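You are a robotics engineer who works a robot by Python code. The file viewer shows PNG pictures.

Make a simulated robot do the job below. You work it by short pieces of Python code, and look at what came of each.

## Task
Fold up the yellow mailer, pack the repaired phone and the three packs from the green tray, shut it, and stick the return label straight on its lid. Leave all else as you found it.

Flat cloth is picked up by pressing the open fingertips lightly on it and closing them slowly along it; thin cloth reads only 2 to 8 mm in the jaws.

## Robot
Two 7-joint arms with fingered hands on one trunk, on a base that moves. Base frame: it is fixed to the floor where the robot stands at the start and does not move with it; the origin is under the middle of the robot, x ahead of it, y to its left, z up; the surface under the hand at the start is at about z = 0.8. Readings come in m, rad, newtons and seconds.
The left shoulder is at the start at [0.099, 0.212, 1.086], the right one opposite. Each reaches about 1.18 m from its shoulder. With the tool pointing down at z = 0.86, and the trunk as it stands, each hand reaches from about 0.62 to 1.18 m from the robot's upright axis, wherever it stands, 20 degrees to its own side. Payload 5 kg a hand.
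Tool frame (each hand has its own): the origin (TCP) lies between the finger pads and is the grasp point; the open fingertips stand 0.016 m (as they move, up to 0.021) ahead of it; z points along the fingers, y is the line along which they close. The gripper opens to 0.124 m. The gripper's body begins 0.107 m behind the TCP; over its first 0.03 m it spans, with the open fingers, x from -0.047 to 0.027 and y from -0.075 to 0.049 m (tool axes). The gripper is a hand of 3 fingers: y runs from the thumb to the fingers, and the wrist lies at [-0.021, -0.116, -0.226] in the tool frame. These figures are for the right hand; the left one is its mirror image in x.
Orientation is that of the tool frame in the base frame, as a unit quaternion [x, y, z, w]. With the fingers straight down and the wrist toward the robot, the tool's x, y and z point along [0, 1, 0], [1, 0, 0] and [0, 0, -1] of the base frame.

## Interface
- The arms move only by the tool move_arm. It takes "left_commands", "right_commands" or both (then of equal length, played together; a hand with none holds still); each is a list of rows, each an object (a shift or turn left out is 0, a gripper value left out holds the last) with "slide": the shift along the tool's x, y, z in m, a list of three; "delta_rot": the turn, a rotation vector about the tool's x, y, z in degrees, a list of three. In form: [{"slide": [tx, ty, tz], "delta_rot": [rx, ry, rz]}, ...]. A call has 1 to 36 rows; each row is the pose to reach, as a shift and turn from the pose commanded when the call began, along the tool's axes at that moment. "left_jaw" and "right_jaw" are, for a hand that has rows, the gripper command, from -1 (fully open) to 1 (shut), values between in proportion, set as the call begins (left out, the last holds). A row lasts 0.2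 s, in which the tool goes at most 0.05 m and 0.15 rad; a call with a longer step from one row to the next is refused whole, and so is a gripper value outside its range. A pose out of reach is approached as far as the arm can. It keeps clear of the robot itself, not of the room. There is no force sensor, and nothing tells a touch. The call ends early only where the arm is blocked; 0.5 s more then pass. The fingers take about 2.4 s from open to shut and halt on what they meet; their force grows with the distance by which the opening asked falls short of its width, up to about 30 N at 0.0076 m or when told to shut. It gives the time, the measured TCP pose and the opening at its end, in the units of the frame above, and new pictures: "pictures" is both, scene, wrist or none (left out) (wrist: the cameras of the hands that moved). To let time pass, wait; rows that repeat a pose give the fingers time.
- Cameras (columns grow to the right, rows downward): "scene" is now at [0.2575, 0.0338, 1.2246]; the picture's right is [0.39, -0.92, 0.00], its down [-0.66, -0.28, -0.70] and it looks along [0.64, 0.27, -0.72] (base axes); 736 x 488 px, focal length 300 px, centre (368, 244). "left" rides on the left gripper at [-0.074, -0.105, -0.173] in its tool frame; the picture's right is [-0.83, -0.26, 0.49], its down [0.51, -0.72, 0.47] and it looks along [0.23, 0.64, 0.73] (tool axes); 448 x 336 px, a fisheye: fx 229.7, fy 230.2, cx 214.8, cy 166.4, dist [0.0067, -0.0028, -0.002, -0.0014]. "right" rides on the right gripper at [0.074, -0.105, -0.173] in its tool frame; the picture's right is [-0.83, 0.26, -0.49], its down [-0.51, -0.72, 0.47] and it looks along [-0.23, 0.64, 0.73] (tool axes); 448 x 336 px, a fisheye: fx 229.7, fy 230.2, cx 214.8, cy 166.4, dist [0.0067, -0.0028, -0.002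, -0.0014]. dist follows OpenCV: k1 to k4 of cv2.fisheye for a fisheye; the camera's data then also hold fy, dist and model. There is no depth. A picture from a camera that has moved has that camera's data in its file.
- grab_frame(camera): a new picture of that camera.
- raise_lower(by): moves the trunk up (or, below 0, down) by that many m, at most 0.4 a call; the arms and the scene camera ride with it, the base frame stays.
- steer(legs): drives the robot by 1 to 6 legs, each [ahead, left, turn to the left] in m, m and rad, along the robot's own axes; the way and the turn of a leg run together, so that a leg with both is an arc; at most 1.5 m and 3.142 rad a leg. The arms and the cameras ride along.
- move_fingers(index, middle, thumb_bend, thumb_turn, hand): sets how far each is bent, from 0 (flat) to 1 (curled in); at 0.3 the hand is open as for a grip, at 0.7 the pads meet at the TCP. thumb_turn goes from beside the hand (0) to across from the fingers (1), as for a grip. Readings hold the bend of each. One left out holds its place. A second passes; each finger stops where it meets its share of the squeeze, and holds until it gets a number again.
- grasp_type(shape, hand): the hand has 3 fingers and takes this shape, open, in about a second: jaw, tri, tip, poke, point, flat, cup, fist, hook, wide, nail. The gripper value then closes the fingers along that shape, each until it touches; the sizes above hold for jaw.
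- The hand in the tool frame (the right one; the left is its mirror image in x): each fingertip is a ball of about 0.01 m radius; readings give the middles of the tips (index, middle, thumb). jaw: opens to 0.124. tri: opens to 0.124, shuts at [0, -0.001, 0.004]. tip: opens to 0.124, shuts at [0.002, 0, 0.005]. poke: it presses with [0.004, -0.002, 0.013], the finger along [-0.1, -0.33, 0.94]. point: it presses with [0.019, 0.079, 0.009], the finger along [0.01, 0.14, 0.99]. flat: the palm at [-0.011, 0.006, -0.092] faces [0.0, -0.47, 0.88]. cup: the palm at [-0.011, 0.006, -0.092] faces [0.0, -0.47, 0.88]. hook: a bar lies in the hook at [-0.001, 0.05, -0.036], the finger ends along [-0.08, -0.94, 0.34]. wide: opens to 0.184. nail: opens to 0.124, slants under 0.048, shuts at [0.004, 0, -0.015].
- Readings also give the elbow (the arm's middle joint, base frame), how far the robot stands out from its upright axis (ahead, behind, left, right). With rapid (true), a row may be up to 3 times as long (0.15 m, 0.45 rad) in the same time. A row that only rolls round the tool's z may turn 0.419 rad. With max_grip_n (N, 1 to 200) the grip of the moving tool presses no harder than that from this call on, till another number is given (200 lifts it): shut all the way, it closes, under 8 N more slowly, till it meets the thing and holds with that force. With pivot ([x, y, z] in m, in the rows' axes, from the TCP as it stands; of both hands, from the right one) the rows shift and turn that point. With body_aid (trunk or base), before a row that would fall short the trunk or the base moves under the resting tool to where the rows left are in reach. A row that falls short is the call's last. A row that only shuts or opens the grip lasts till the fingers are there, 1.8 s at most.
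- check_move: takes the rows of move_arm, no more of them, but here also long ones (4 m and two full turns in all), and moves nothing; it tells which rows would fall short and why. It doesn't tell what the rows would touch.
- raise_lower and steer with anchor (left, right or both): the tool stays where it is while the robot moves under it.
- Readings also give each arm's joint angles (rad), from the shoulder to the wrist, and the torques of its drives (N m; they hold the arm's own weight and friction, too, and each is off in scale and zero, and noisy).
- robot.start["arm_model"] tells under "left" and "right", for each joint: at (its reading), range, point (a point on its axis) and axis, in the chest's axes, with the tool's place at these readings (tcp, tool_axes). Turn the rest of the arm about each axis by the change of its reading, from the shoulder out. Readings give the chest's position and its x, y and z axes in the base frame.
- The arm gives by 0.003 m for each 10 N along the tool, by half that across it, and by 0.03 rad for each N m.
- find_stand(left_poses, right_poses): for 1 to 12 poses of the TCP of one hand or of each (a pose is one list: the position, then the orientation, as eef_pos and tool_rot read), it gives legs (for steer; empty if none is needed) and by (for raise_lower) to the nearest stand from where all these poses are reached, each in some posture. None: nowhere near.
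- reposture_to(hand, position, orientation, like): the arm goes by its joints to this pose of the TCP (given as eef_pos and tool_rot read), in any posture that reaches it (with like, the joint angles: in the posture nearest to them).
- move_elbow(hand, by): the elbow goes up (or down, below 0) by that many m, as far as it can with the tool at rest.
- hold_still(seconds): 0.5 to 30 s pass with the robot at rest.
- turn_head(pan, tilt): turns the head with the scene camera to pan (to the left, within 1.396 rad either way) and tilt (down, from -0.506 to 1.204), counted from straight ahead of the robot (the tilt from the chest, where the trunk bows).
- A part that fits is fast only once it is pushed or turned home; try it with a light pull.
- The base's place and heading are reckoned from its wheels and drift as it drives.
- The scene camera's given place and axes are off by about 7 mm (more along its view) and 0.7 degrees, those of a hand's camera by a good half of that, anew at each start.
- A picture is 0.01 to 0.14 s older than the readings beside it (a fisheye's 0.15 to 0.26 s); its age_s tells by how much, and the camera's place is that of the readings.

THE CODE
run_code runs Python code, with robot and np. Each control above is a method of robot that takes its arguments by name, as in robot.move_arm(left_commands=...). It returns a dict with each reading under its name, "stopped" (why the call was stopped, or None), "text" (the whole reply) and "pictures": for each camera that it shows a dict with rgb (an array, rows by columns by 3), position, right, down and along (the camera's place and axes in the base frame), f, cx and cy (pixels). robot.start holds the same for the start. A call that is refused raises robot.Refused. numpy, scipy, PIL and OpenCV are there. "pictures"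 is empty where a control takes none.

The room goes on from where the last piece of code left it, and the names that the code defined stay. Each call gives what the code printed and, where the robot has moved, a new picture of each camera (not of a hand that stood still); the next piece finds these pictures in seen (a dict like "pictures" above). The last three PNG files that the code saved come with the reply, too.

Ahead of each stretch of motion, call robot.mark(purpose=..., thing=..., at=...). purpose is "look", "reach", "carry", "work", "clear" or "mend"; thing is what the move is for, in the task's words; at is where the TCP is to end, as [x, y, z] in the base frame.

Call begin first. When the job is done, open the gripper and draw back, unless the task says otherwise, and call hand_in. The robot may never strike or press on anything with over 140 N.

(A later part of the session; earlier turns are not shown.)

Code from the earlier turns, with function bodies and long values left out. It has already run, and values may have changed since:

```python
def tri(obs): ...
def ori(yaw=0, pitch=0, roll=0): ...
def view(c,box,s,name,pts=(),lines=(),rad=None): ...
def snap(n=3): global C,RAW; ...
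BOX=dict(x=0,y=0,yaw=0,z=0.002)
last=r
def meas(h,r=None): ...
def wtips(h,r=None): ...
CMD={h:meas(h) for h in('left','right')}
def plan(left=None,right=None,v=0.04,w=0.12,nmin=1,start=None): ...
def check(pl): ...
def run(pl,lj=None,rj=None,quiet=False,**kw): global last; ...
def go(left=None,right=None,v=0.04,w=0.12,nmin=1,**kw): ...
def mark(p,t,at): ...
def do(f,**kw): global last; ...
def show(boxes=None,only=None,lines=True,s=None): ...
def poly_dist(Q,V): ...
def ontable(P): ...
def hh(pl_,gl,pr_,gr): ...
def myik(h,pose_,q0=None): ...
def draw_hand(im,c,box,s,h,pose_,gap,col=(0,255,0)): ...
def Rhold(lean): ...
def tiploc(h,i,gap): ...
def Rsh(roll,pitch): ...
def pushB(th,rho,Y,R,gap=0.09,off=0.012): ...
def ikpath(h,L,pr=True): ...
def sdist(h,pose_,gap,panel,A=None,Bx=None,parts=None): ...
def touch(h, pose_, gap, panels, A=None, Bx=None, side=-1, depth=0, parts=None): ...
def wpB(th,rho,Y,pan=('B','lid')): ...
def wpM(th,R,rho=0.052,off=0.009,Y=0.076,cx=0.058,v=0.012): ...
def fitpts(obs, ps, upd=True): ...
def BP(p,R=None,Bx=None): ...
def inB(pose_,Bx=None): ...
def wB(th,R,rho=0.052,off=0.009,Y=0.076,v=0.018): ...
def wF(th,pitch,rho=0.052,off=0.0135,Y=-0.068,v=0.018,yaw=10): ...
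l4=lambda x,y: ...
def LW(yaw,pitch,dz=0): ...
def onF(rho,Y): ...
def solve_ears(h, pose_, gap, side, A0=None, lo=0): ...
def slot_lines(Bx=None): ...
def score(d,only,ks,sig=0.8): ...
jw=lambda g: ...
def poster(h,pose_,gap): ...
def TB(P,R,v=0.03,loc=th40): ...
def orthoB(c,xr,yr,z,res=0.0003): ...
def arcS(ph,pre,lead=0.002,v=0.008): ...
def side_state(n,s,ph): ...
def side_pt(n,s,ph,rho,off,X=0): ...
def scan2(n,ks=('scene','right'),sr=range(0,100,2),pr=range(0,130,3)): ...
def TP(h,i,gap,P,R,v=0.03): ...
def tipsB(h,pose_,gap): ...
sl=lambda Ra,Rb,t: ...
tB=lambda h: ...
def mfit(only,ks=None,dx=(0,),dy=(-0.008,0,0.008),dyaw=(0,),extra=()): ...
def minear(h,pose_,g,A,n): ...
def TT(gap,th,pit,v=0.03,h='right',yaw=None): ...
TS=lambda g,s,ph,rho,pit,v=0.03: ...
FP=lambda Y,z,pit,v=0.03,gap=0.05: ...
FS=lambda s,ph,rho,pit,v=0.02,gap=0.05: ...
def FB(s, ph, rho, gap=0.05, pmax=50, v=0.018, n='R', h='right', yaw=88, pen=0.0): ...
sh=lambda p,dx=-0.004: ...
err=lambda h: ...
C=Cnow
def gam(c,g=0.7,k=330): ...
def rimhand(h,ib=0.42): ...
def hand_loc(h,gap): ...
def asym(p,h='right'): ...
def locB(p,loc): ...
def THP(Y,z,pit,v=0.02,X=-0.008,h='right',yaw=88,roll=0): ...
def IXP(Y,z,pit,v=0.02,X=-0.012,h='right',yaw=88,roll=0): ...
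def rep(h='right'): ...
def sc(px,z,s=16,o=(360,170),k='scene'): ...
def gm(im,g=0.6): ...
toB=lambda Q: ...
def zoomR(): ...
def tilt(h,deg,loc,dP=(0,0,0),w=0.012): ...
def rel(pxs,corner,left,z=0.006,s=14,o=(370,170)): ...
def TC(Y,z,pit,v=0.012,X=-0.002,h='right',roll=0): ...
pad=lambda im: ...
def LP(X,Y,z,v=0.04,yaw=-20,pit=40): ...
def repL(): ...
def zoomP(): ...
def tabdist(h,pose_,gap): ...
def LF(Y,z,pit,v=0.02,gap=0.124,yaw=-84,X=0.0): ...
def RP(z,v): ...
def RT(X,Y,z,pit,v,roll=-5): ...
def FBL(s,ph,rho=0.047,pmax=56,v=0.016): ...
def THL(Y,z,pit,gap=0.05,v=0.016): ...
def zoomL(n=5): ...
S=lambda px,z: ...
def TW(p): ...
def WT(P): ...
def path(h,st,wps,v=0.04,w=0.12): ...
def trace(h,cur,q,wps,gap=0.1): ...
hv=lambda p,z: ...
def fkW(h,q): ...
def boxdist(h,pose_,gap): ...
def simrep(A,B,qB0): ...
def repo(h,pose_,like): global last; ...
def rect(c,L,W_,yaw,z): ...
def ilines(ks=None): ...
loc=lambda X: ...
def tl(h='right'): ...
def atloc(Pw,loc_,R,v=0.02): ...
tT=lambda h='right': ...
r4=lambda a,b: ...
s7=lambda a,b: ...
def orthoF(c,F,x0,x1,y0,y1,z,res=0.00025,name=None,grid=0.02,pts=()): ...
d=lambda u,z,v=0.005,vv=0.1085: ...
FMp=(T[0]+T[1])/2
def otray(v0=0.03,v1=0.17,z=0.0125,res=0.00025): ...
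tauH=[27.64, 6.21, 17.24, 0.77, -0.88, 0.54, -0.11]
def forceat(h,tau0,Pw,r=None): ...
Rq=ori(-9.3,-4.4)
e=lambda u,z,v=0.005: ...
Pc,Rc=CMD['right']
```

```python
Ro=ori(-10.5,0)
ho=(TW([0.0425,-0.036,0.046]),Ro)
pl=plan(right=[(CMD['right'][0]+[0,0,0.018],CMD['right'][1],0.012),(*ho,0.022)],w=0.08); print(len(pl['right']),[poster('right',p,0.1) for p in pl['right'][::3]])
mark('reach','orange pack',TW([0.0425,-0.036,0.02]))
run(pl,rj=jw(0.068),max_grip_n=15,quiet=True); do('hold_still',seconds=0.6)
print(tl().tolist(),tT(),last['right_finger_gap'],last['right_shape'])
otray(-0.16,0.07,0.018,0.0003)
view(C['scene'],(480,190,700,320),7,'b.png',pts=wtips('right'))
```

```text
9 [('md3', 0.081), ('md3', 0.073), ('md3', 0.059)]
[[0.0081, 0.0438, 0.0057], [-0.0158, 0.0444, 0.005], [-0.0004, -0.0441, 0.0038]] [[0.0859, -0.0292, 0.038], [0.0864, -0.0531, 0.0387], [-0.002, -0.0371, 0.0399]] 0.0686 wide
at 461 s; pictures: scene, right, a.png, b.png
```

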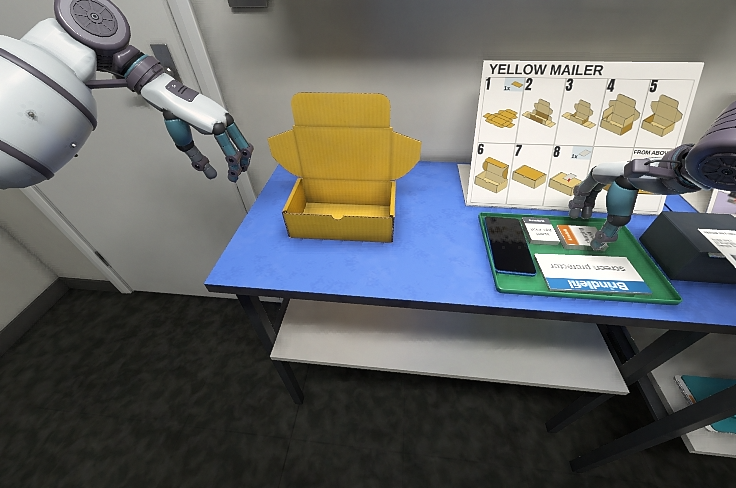

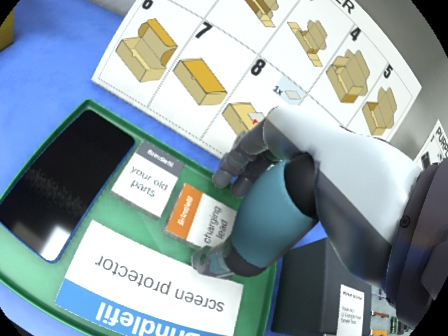

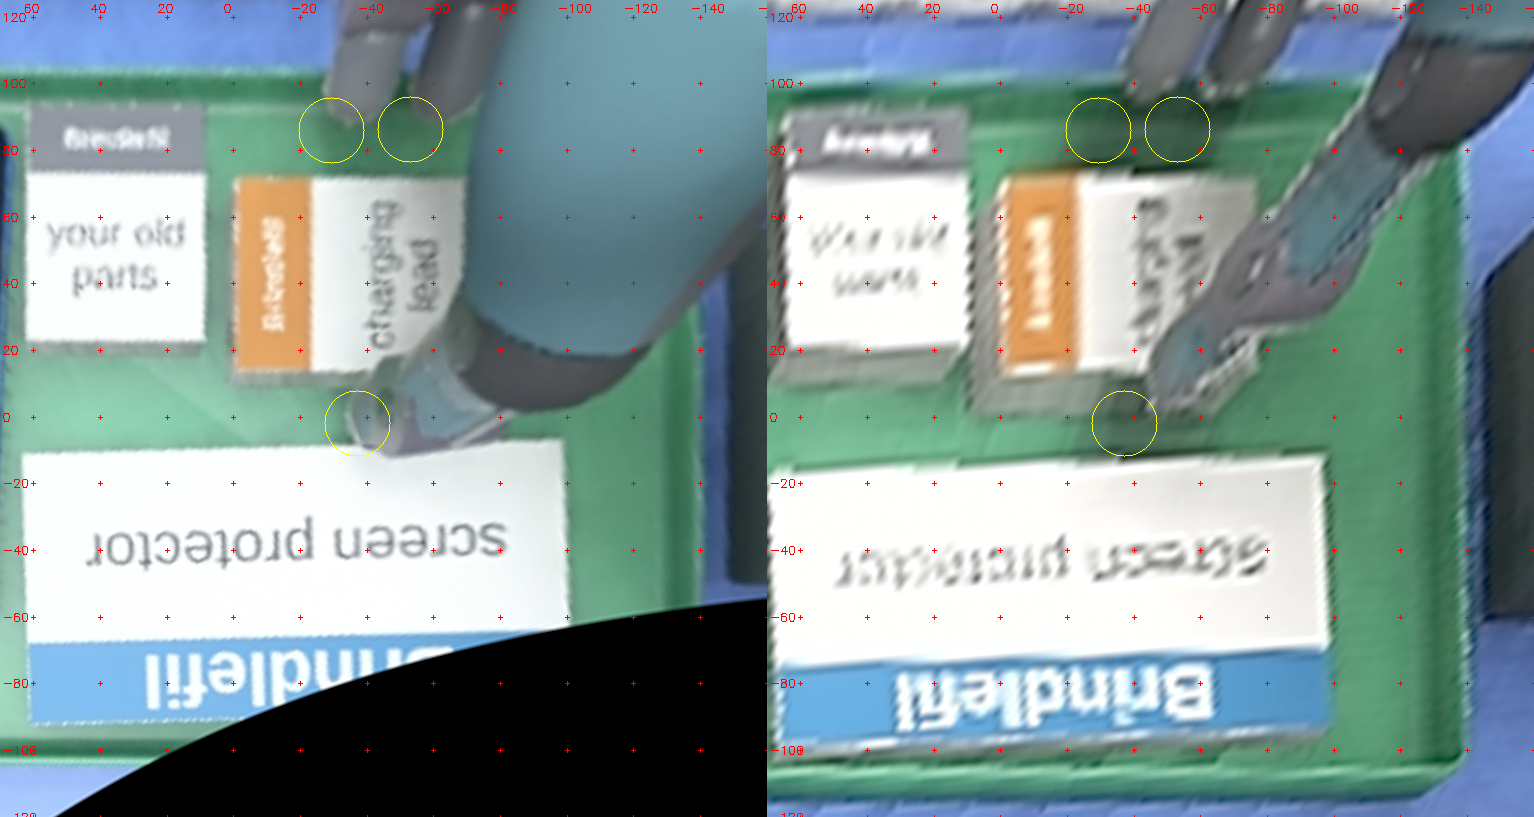

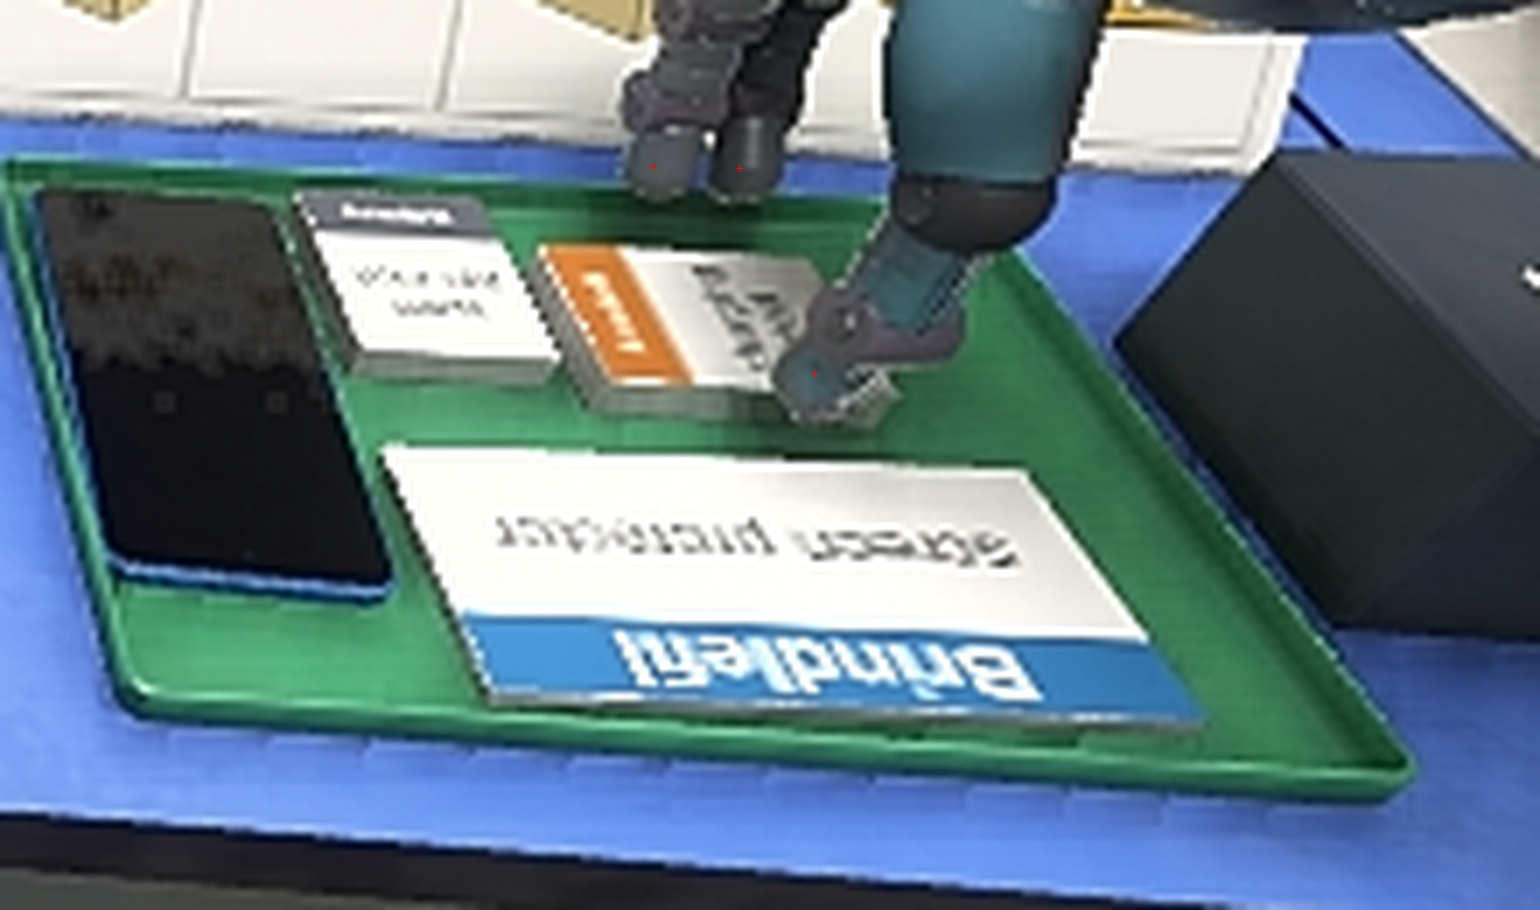

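```python
g=(TW([0.0452,-0.0365,0.0205]),Ro)
mark('reach','orange pack',g[0])
go(right=[(g[0]+[0,0,0.008],Ro,0.012),(*g,0.005)],quiet=True); print(tT(),(err('right')*1000).round(1))
g2=(TW([0.0435,-0.0365,0.0195]),Ro)
go(right=[g2],rj=1,max_grip_n=14,nmin=3,quiet=True); print(tT(),last['right_finger_gap'],(err('right')*1000).round(1))
mark('carry','orange pack',BP([0,0,0.02])[0])
go(right=[(g2[0]+[0,0,0.01],Ro,0.006),(g2[0]+[0,0,0.035],Ro,0.015)],quiet=True); print(tT(),last['right_finger_gap'])
snap(4); view(C['right'],(130,130,300,300),6,'a.png',pts=wtips('right')); view(C['scene'],(520,170,660,290),9,'b.png',pts=wtips('right'))
```

```text
[[0.0882, -0.0284, 0.0191], [0.0887, -0.0524, 0.0197], [-0.0007, -0.0372, 0.0218]] [-0.7  0.4  4.5]
[[0.0725, -0.0257, 0.0179], [0.0727, -0.0506, 0.0192], [0.0007, -0.0365, 0.0215]] 0.0479 [-0.7  2.   4.6]
[[0.0685, -0.027, 0.0485], [0.0697, -0.0523, 0.0486], [0.0083, -0.0372, 0.0488]] 0.0371
at 465 s; pictures: scene, right, a.png, b.png
```

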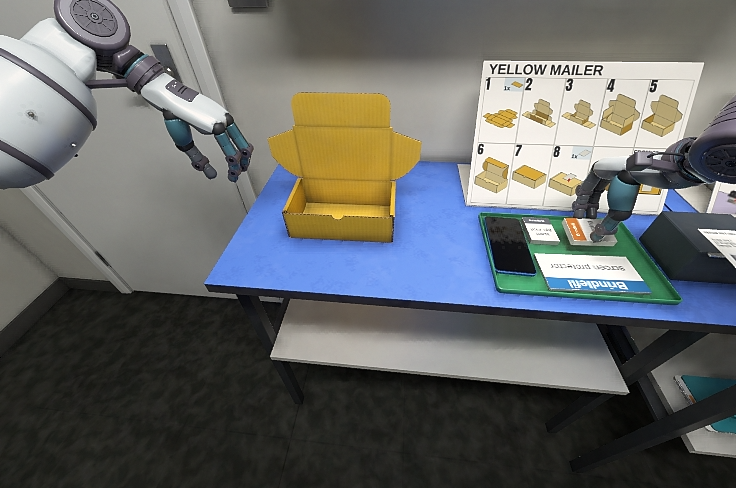

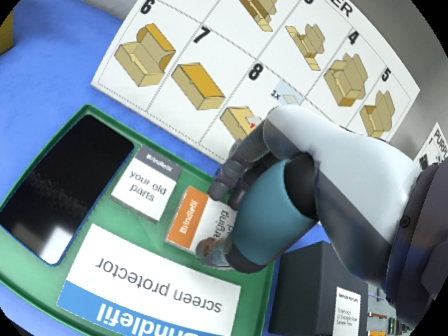

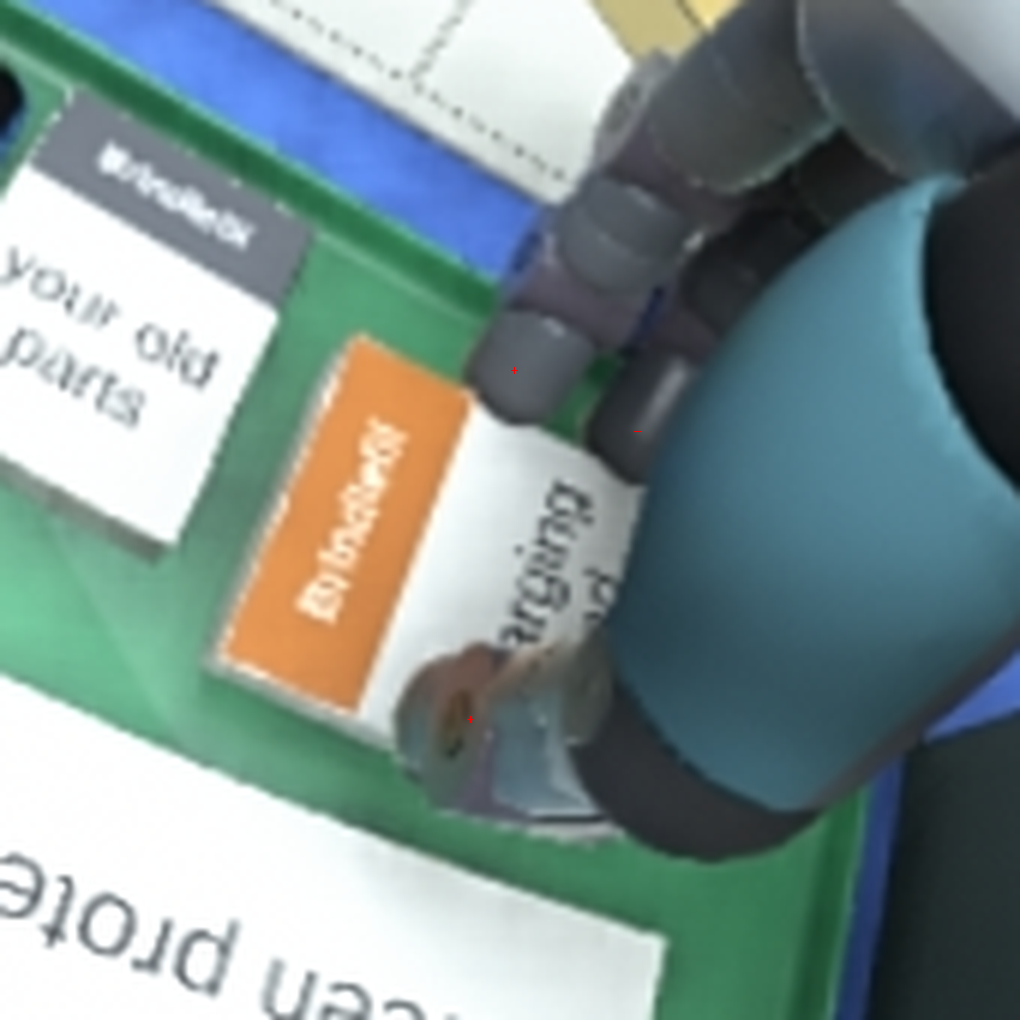

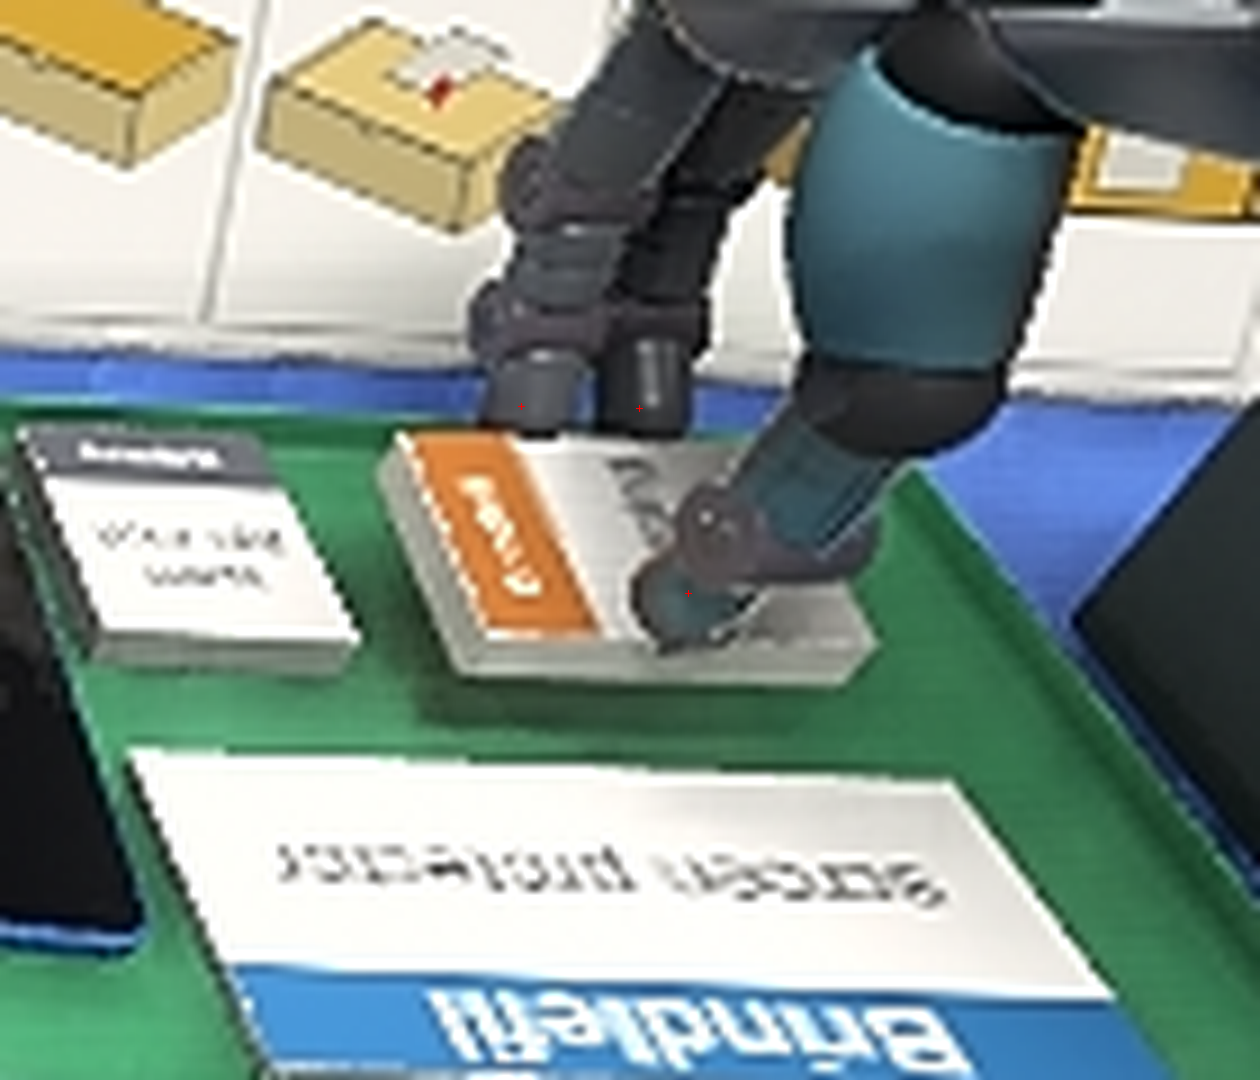

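```python
do('hold_still',seconds=1.0); print(tT(),last['right_finger_gap'],tl().tolist())
snap(6); cR_,cS=C['right'],C['scene']; P,R=meas('right')
view(cR_,(160,175,260,275),11,'a.png',pts=wtips('right')); view(cS,(555,205,625,255),18,'b.png',pts=wtips('right'))
r6=lambda a,b:(130+a/6,130+b/6); s9=lambda a,b:(520+a/9,170+b/9)
for nm,a,b in (('BL',(360,333),(398,432)),('FL',(218,660),(482,640))):
    X,res=tri([(cR_,*r6(*a)),(cS,*s9(*b))]); print(nm,WT(X).round(4),loc(X),res)
```

```text
[[0.0687, -0.027, 0.0484], [0.0699, -0.0523, 0.0485], [0.0085, -0.0372, 0.0487]] 0.0367 [[0.0093, 0.0246, 0.0051], [-0.016, 0.026, 0.005], [-0.0013, -0.0355, 0.0048]]
BL [ 0.0628 -0.0009  0.0442] [0.0354 0.0185 0.0094] [array([0. , 0.1]), array([-0., -0.])]
FL [ 0.0045 -0.001   0.0361] [ 0.0348 -0.0398  0.0175] [array([-0., -0.]), array([-0.,  0.])]
at 466 s; pictures: scene, a.png, b.png
```

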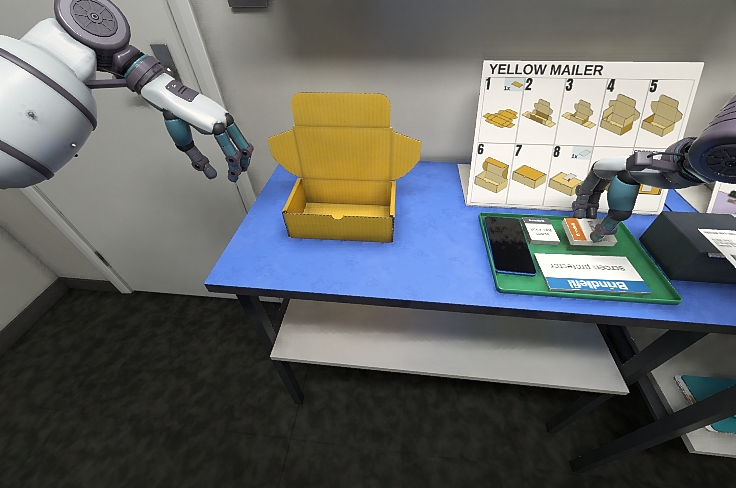

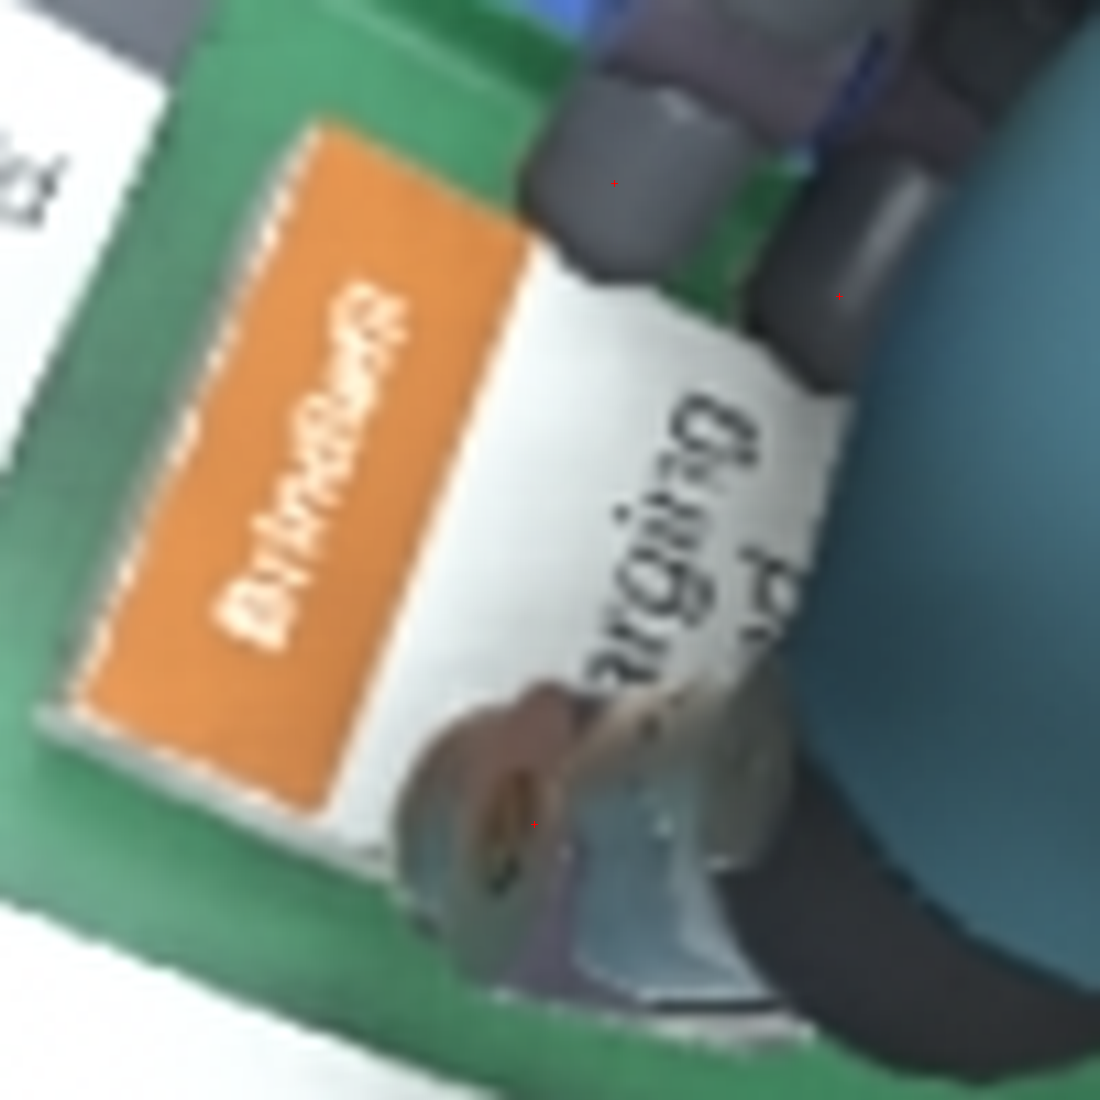

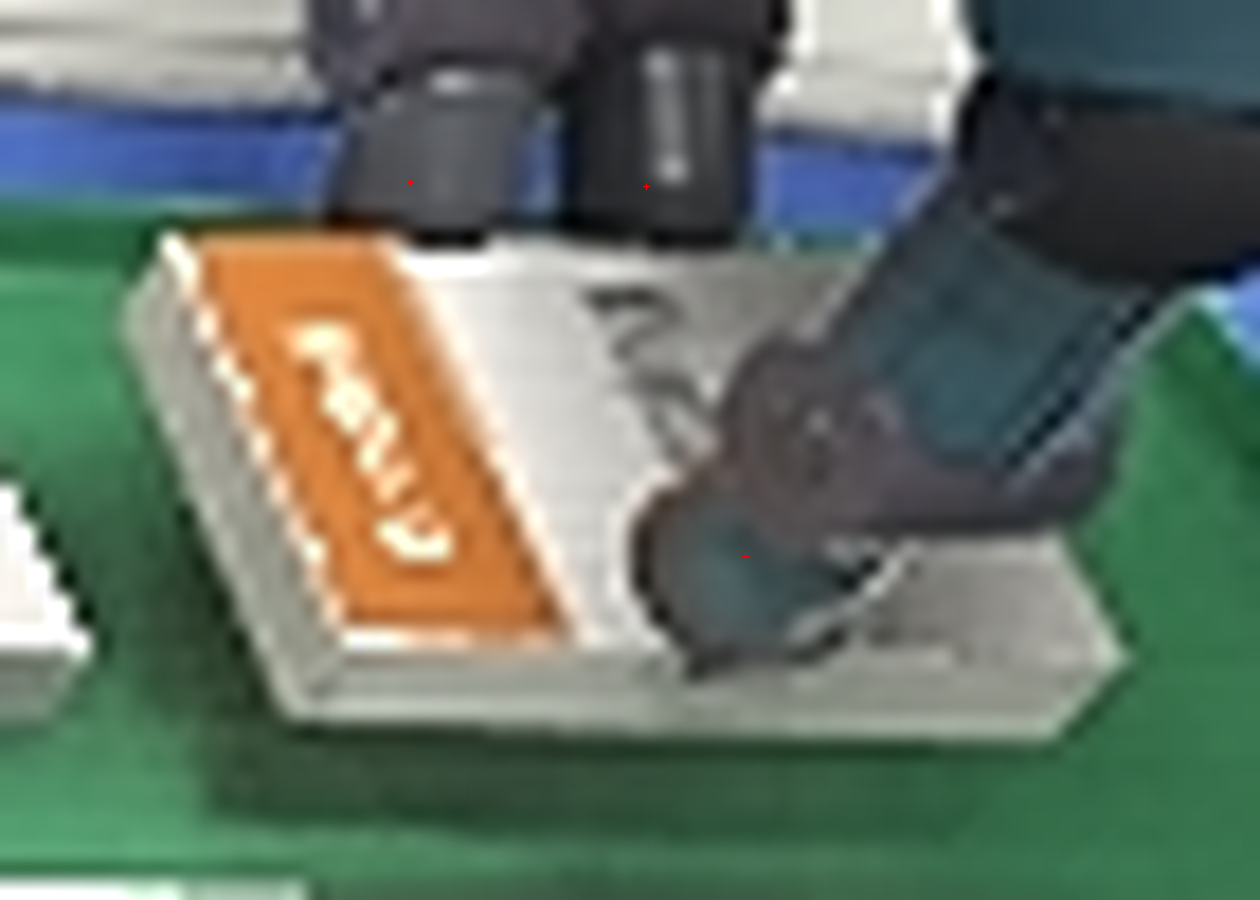

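```python
def placeB(Pb,ref,R,v=0.03): return (*BP(np.array(Pb,float)-R@ref,R),v)
refO=np.array([-0.003,-0.0125,0.028]); Rb=ori(90,-8,-3)
P0=CMD['right'][0]
wps=[(P0+[-0.02,0.03,0.045],ori(-6,0),0.03),(np.array([-0.055,-0.24,0.125]),ori(38,-3),0.045),placeB([-0.005,-0.04,0.096],refO,ori(86,-7,-3),0.045),placeB([0.001,0,0.080],refO,Rb,0.025)]
pl=plan(right=wps,w=0.13); print(len(pl['right']))
for p in pl['right'][::2]+[pl['right'][-1],placeB([0.001,0,0.003],refO,Rb)]: print(p[0].round(3),poster('right',p,0.04),boxdist('right',p,0.04),hh(CMD['left'],0.026,p,0.04)[2])
check(pl)
mark('carry','orange pack',placeB([0.001,0,0.003],refO,Rb)[0])
run(pl); print(last['right_finger_gap'])
snap(4); show(only=['base','B','F','sR','sL'],boxes={'scene':(260,130,440,260),'left':(130,50,300,220),'right':(100,60,340,320)})
```

```text
15
[-0.086 -0.453  0.078] ('md3', 0.092) (0.296, 'wR-palm') 0.574
[-0.088 -0.403  0.104] ('md3', 0.113) (0.244, 'wR-ix2') 0.554
[-0.075 -0.337  0.113] ('md3', 0.116) (0.169, 'wR-ix2') 0.481
[-0.061 -0.271  0.121] ('md3', 0.122) (0.105, 'wR-md2') 0.403
[-0.04  -0.195  0.124] ('md3', 0.148) (0.042, 'wR-md2') 0.317
[-0.011 -0.112  0.123] ('th3', 0.19) (0.033, 'rR-md3') 0.225
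[ 0.017 -0.029  0.122] ('wrist', 0.239) (0.033, 'tuck-palm') 0.131
[0.032 0.02  0.106] ('wrist', 0.256) (0.024, 'tuck-palm') 0.08
[0.032 0.02  0.106] ('wrist', 0.256) (0.024, 'tuck-palm') 0.08
[0.032 0.02  0.029] ('wrist', 0.228) (0.007, 'iL-md2') 0.094
every row is in reach
right fingertips at the last pose, as now bent (base frame): [[0.654, 0.584, 0.897], [0.678, 0.591, 0.898], [0.678, 0.529, 0.907]]
right tcp [0.0329 0.0195 0.1056] err mm [ 0.6 -0.6 -0.2] rot err deg [-0.3 -0.2 -0.1] gap 0.0359 bend [0.6, 0.6, 0.57, 1.0]
   tips [[0.0279, 0.0442, 0.0965], [0.0531, 0.0416, 0.0978], [0.0273, -0.0159, 0.1068]] q [ 2.11  0.52 -1.31  1.59  1.62 -1.29 -0.37] tau [46.1, 1.17, 19.4, 1.86, 0.47, 1.07, -0.12] elbow [-0.21 -0.42  0.26]
0.0359
at 470 s; pictures: scene, right, a.png, b.png, c.png
```

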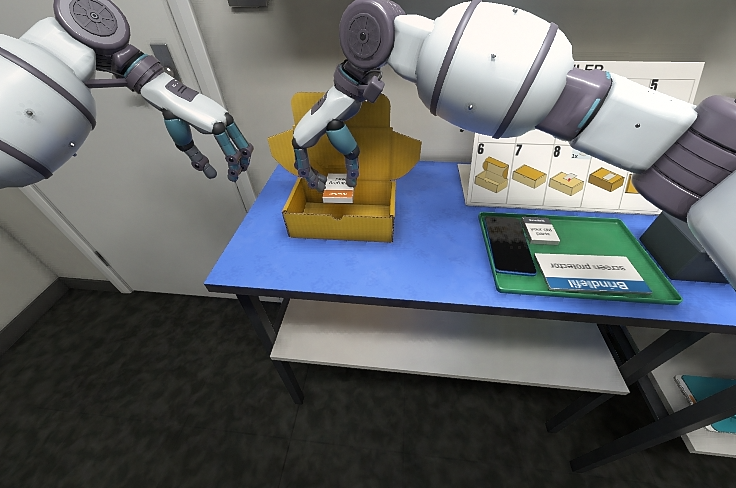

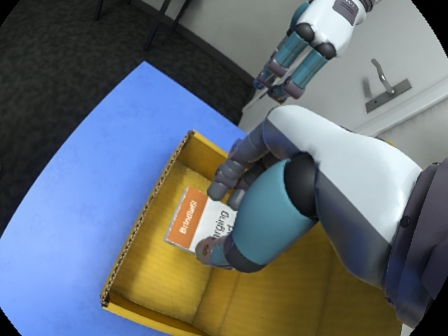

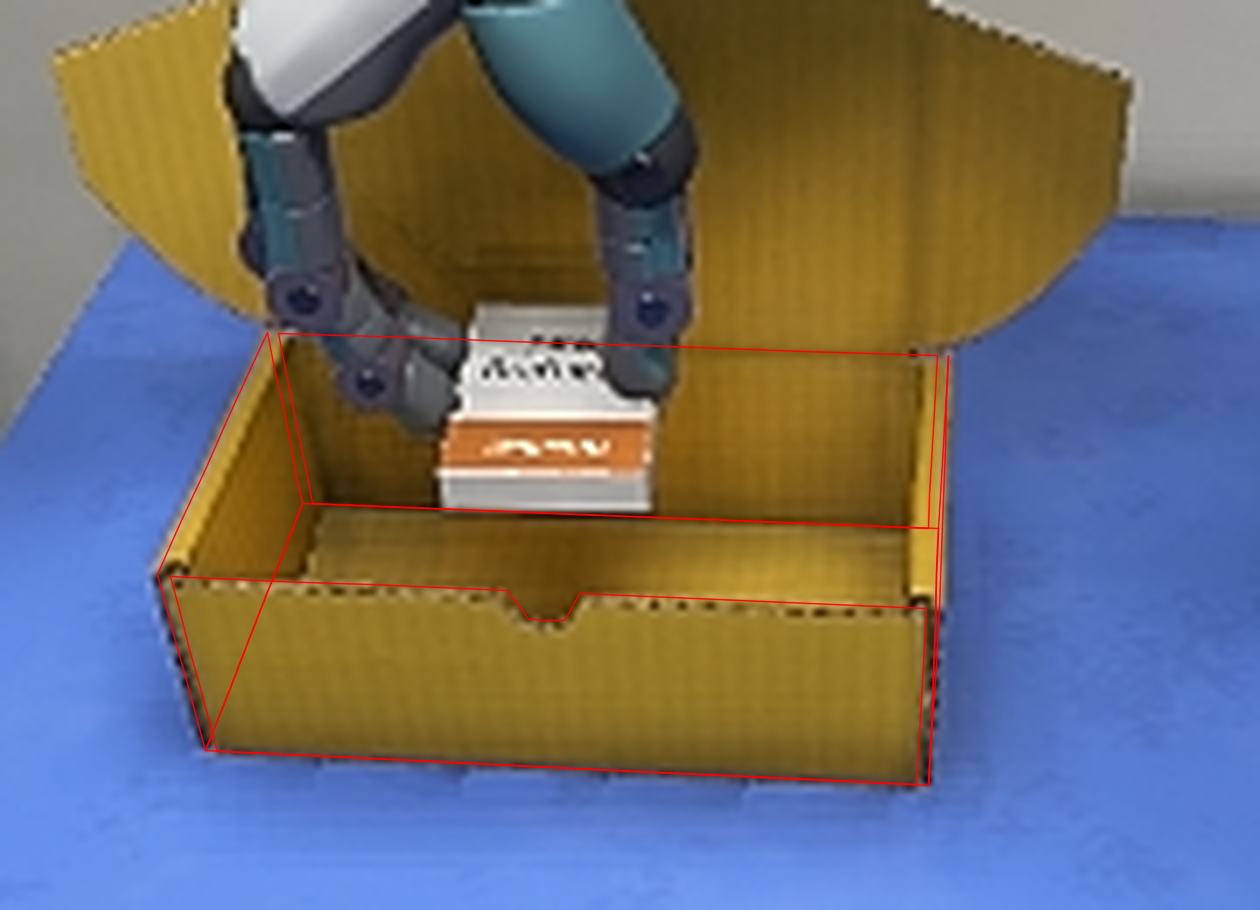

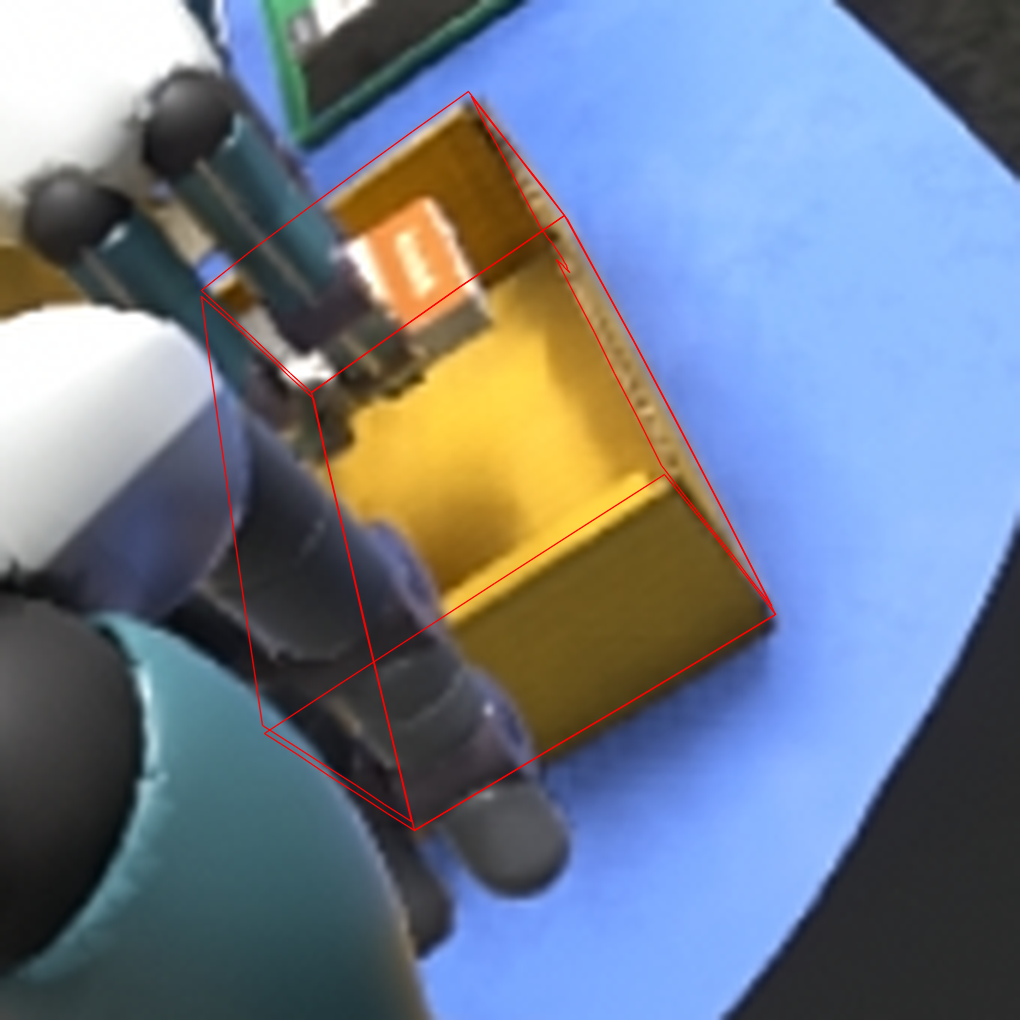

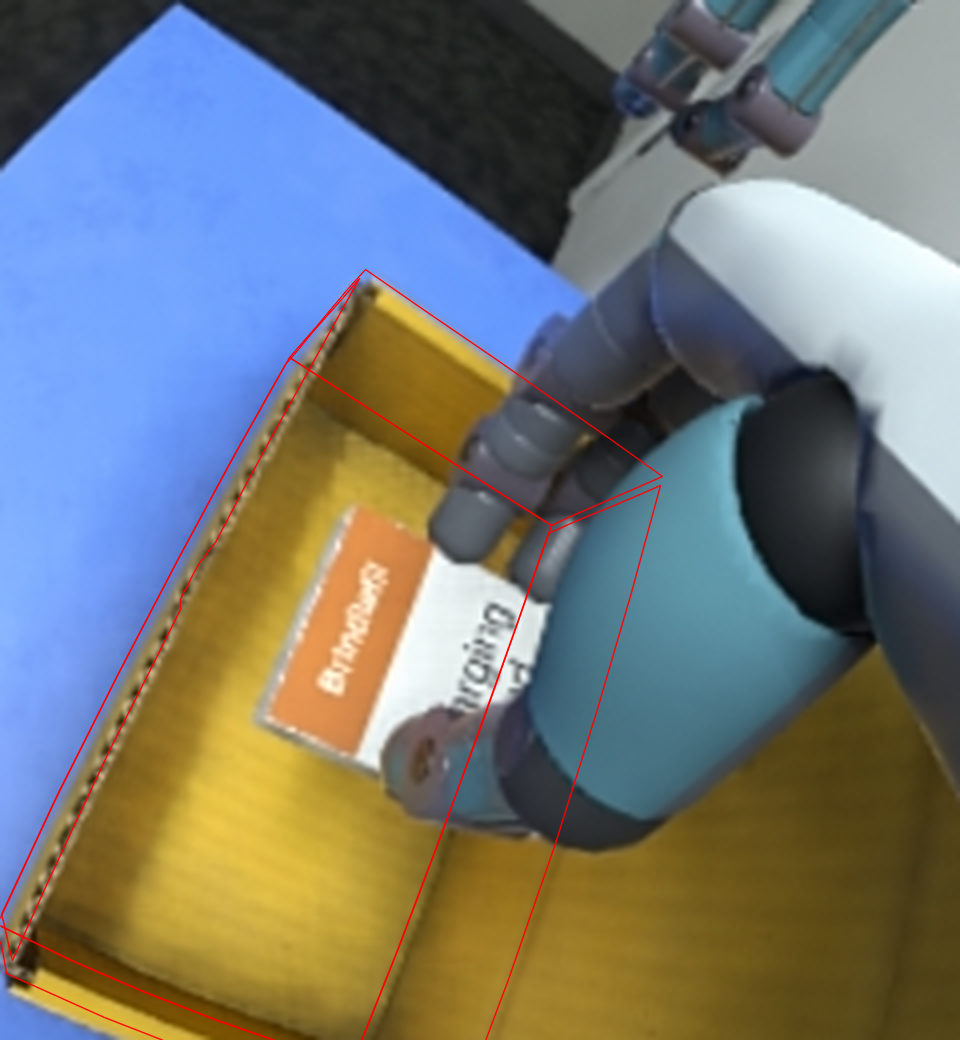

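```python
pd=placeB([0.001,-0.001,0.0045],refO,Rb,0.006)
go(right=[placeB([0.001,-0.001,0.016],refO,Rb,0.02),pd],quiet=True); print(tB('right').tolist(),(err('right')*1000).round(1))
mark('clear','orange pack',pd[0]+[0,0,0.08])
go(right=[(pd[0]+[0,-0.002,0.001],pd[1])],rj=jw(0.062),nmin=3,quiet=True); print(tB('right').tolist(),last['right_finger_gap'])
upO=BP([-0.004,0.004,0.105],ori(90,-2,-3))
go(right=[(pd[0]+[0,-0.003,0.02],pd[1],0.015),(*upO,0.03)],quiet=True)
snap(4); show(only=['base','B','F','sR','sL'],boxes={'scene':(260,130,440,260),'left':(130,50,300,220),'right':(100,60,340,320)})
```

```text
[[-0.0128, 0.0388, 0.0227], [0.0125, 0.0403, 0.0241], [-0.0035, -0.0206, 0.0329]] [-0.4  0.   1.5]
[[-0.0112, 0.0522, 0.0198], [0.0137, 0.0535, 0.0212], [-0.0029, -0.0275, 0.0334]] 0.0608
at 475 s; pictures: scene, right, a.png, b.png, c.png
```

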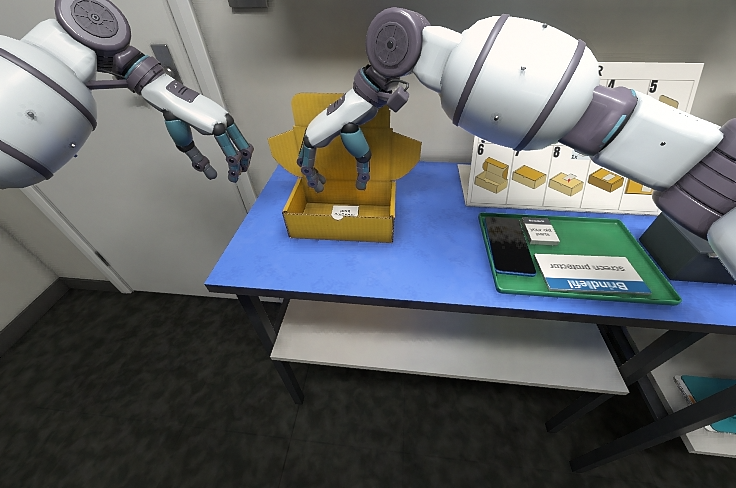

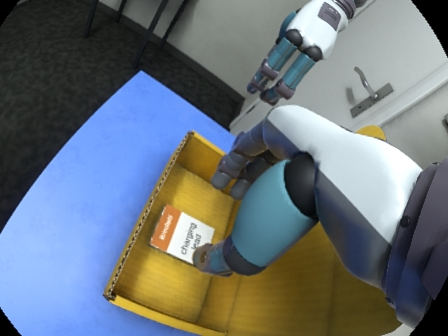

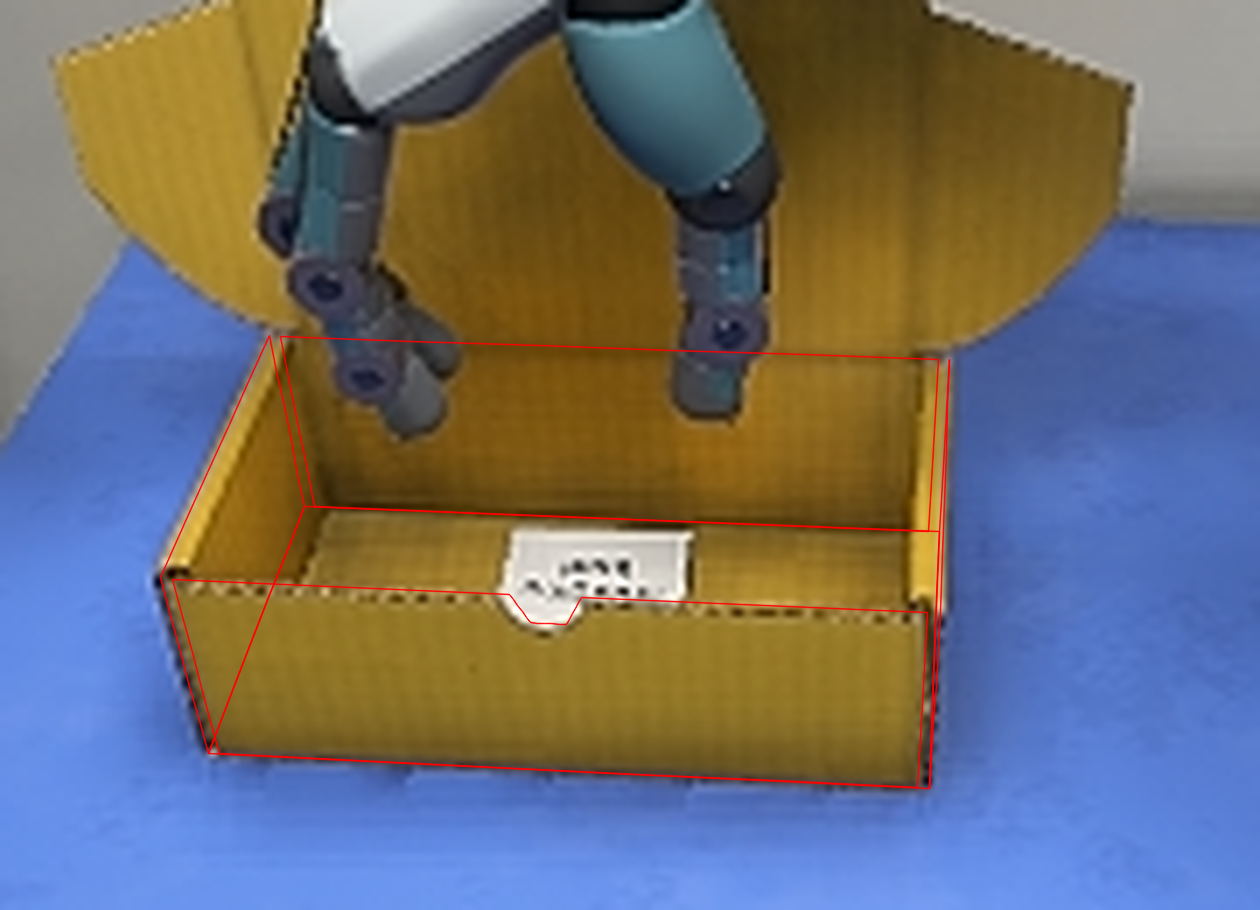

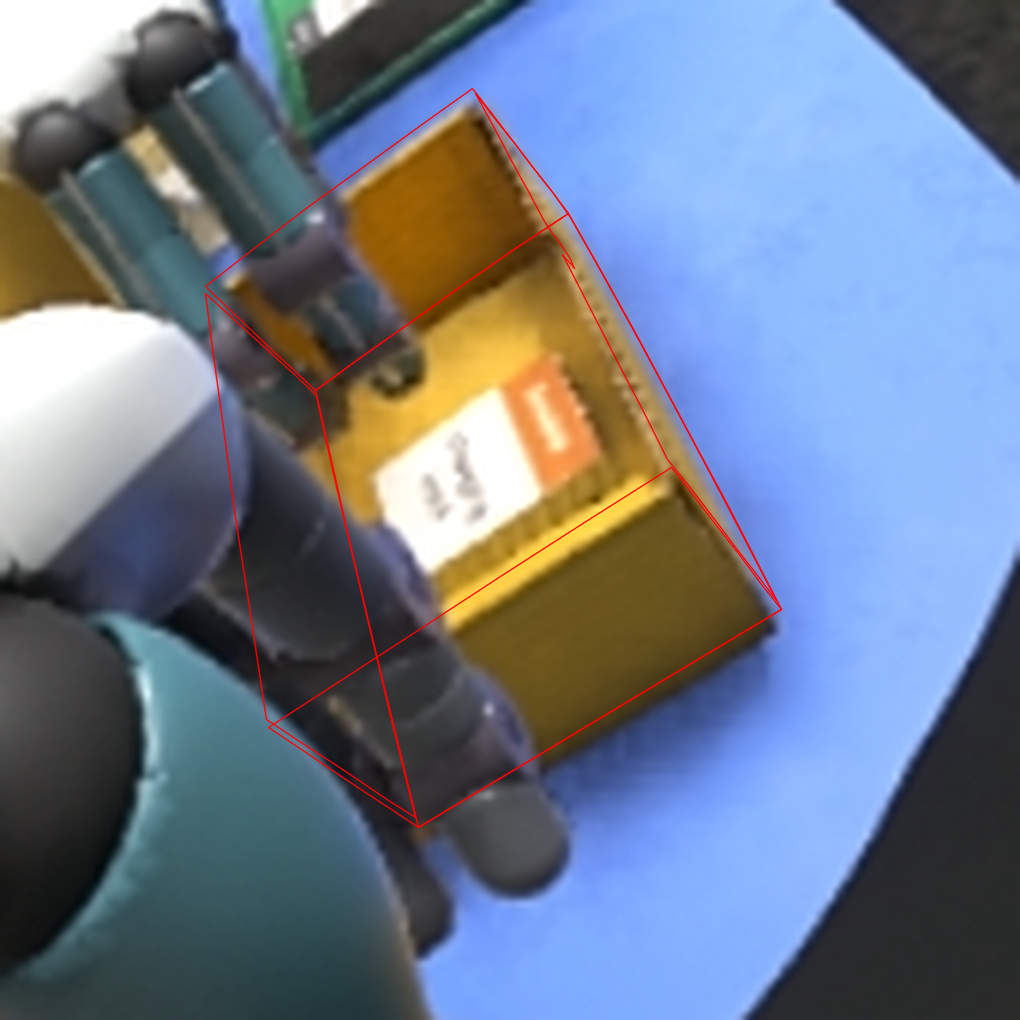

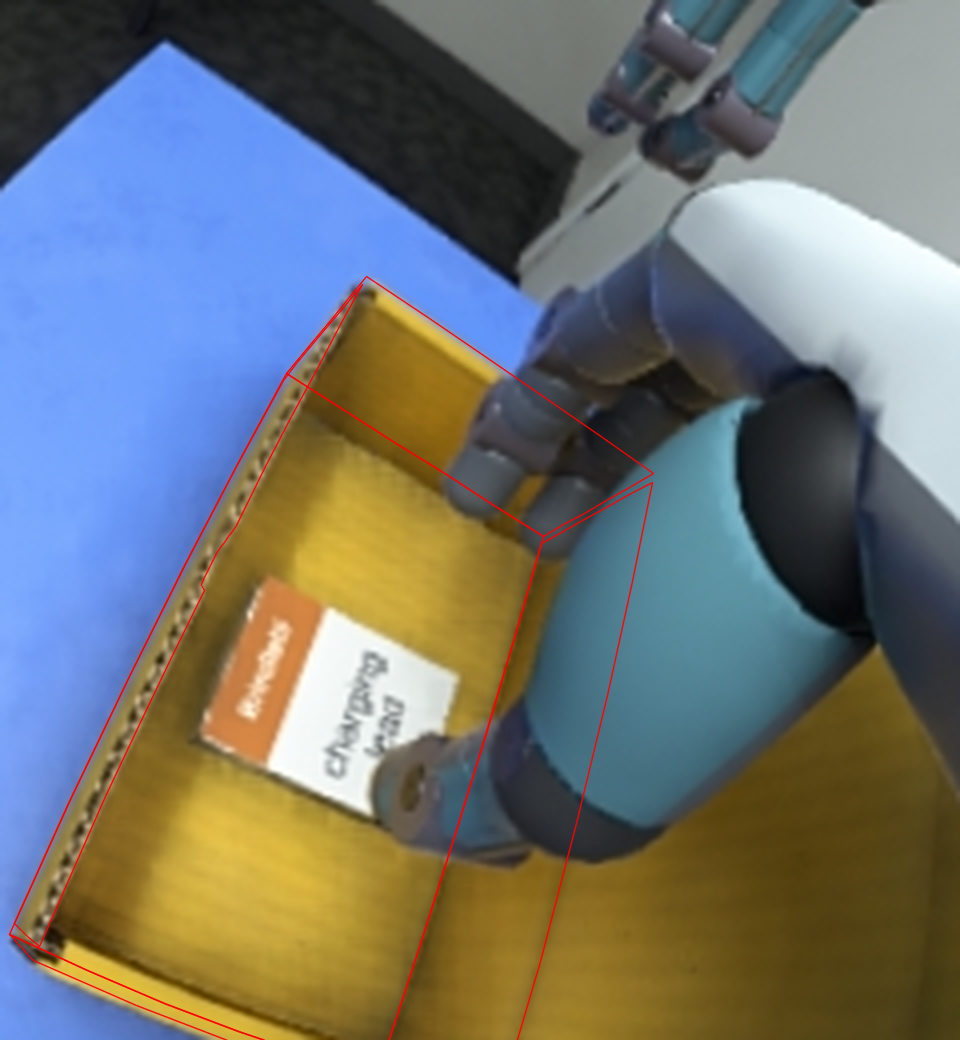

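```python
BOX.update(y=0.0025)
Rgy=ori(80,0)
hg=(TW([0.0545,0.029,0.046]),Rgy)
wps=[(*BP([-0.015,-0.15,0.108],ori(89,0,-2)),0.045),(TW([0.05,0.05,0.085]),Rgy,0.045),(*hg,0.025)]
pl=plan(right=wps,w=0.13); print(len(pl['right']),[(poster('right',p,0.07)[1],boxdist('right',p,0.07)[0]) for p in pl['right']])
mark('reach','grey pack',TW([0.0545,0.02,0.02]))
run(pl,rj=jw(0.072),quiet=True); do('hold_still',seconds=0.5)
print(tl().tolist(),tT(),last['right_finger_gap'])
otray(-0.05,0.16,0.0135,0.0003)
```

```text
11 [(0.205, 0.021), (0.183, 0.024), (0.154, 0.025), (0.132, 0.023), (0.12, 0.049), (0.117, 0.061), (0.106, 0.091), (0.103, 0.128), (0.101, 0.169), (0.09, 0.185), (0.077, 0.198)]
[[0.0092, 0.045, 0.0049], [-0.0158, 0.0447, 0.0056], [-0.0002, -0.046, 0.0031]] [[0.0449, 0.0751, 0.0408], [0.0699, 0.0749, 0.0401], [0.0544, -0.0158, 0.043]] 0.0711
at 478 s; pictures: scene, right, a.png
```

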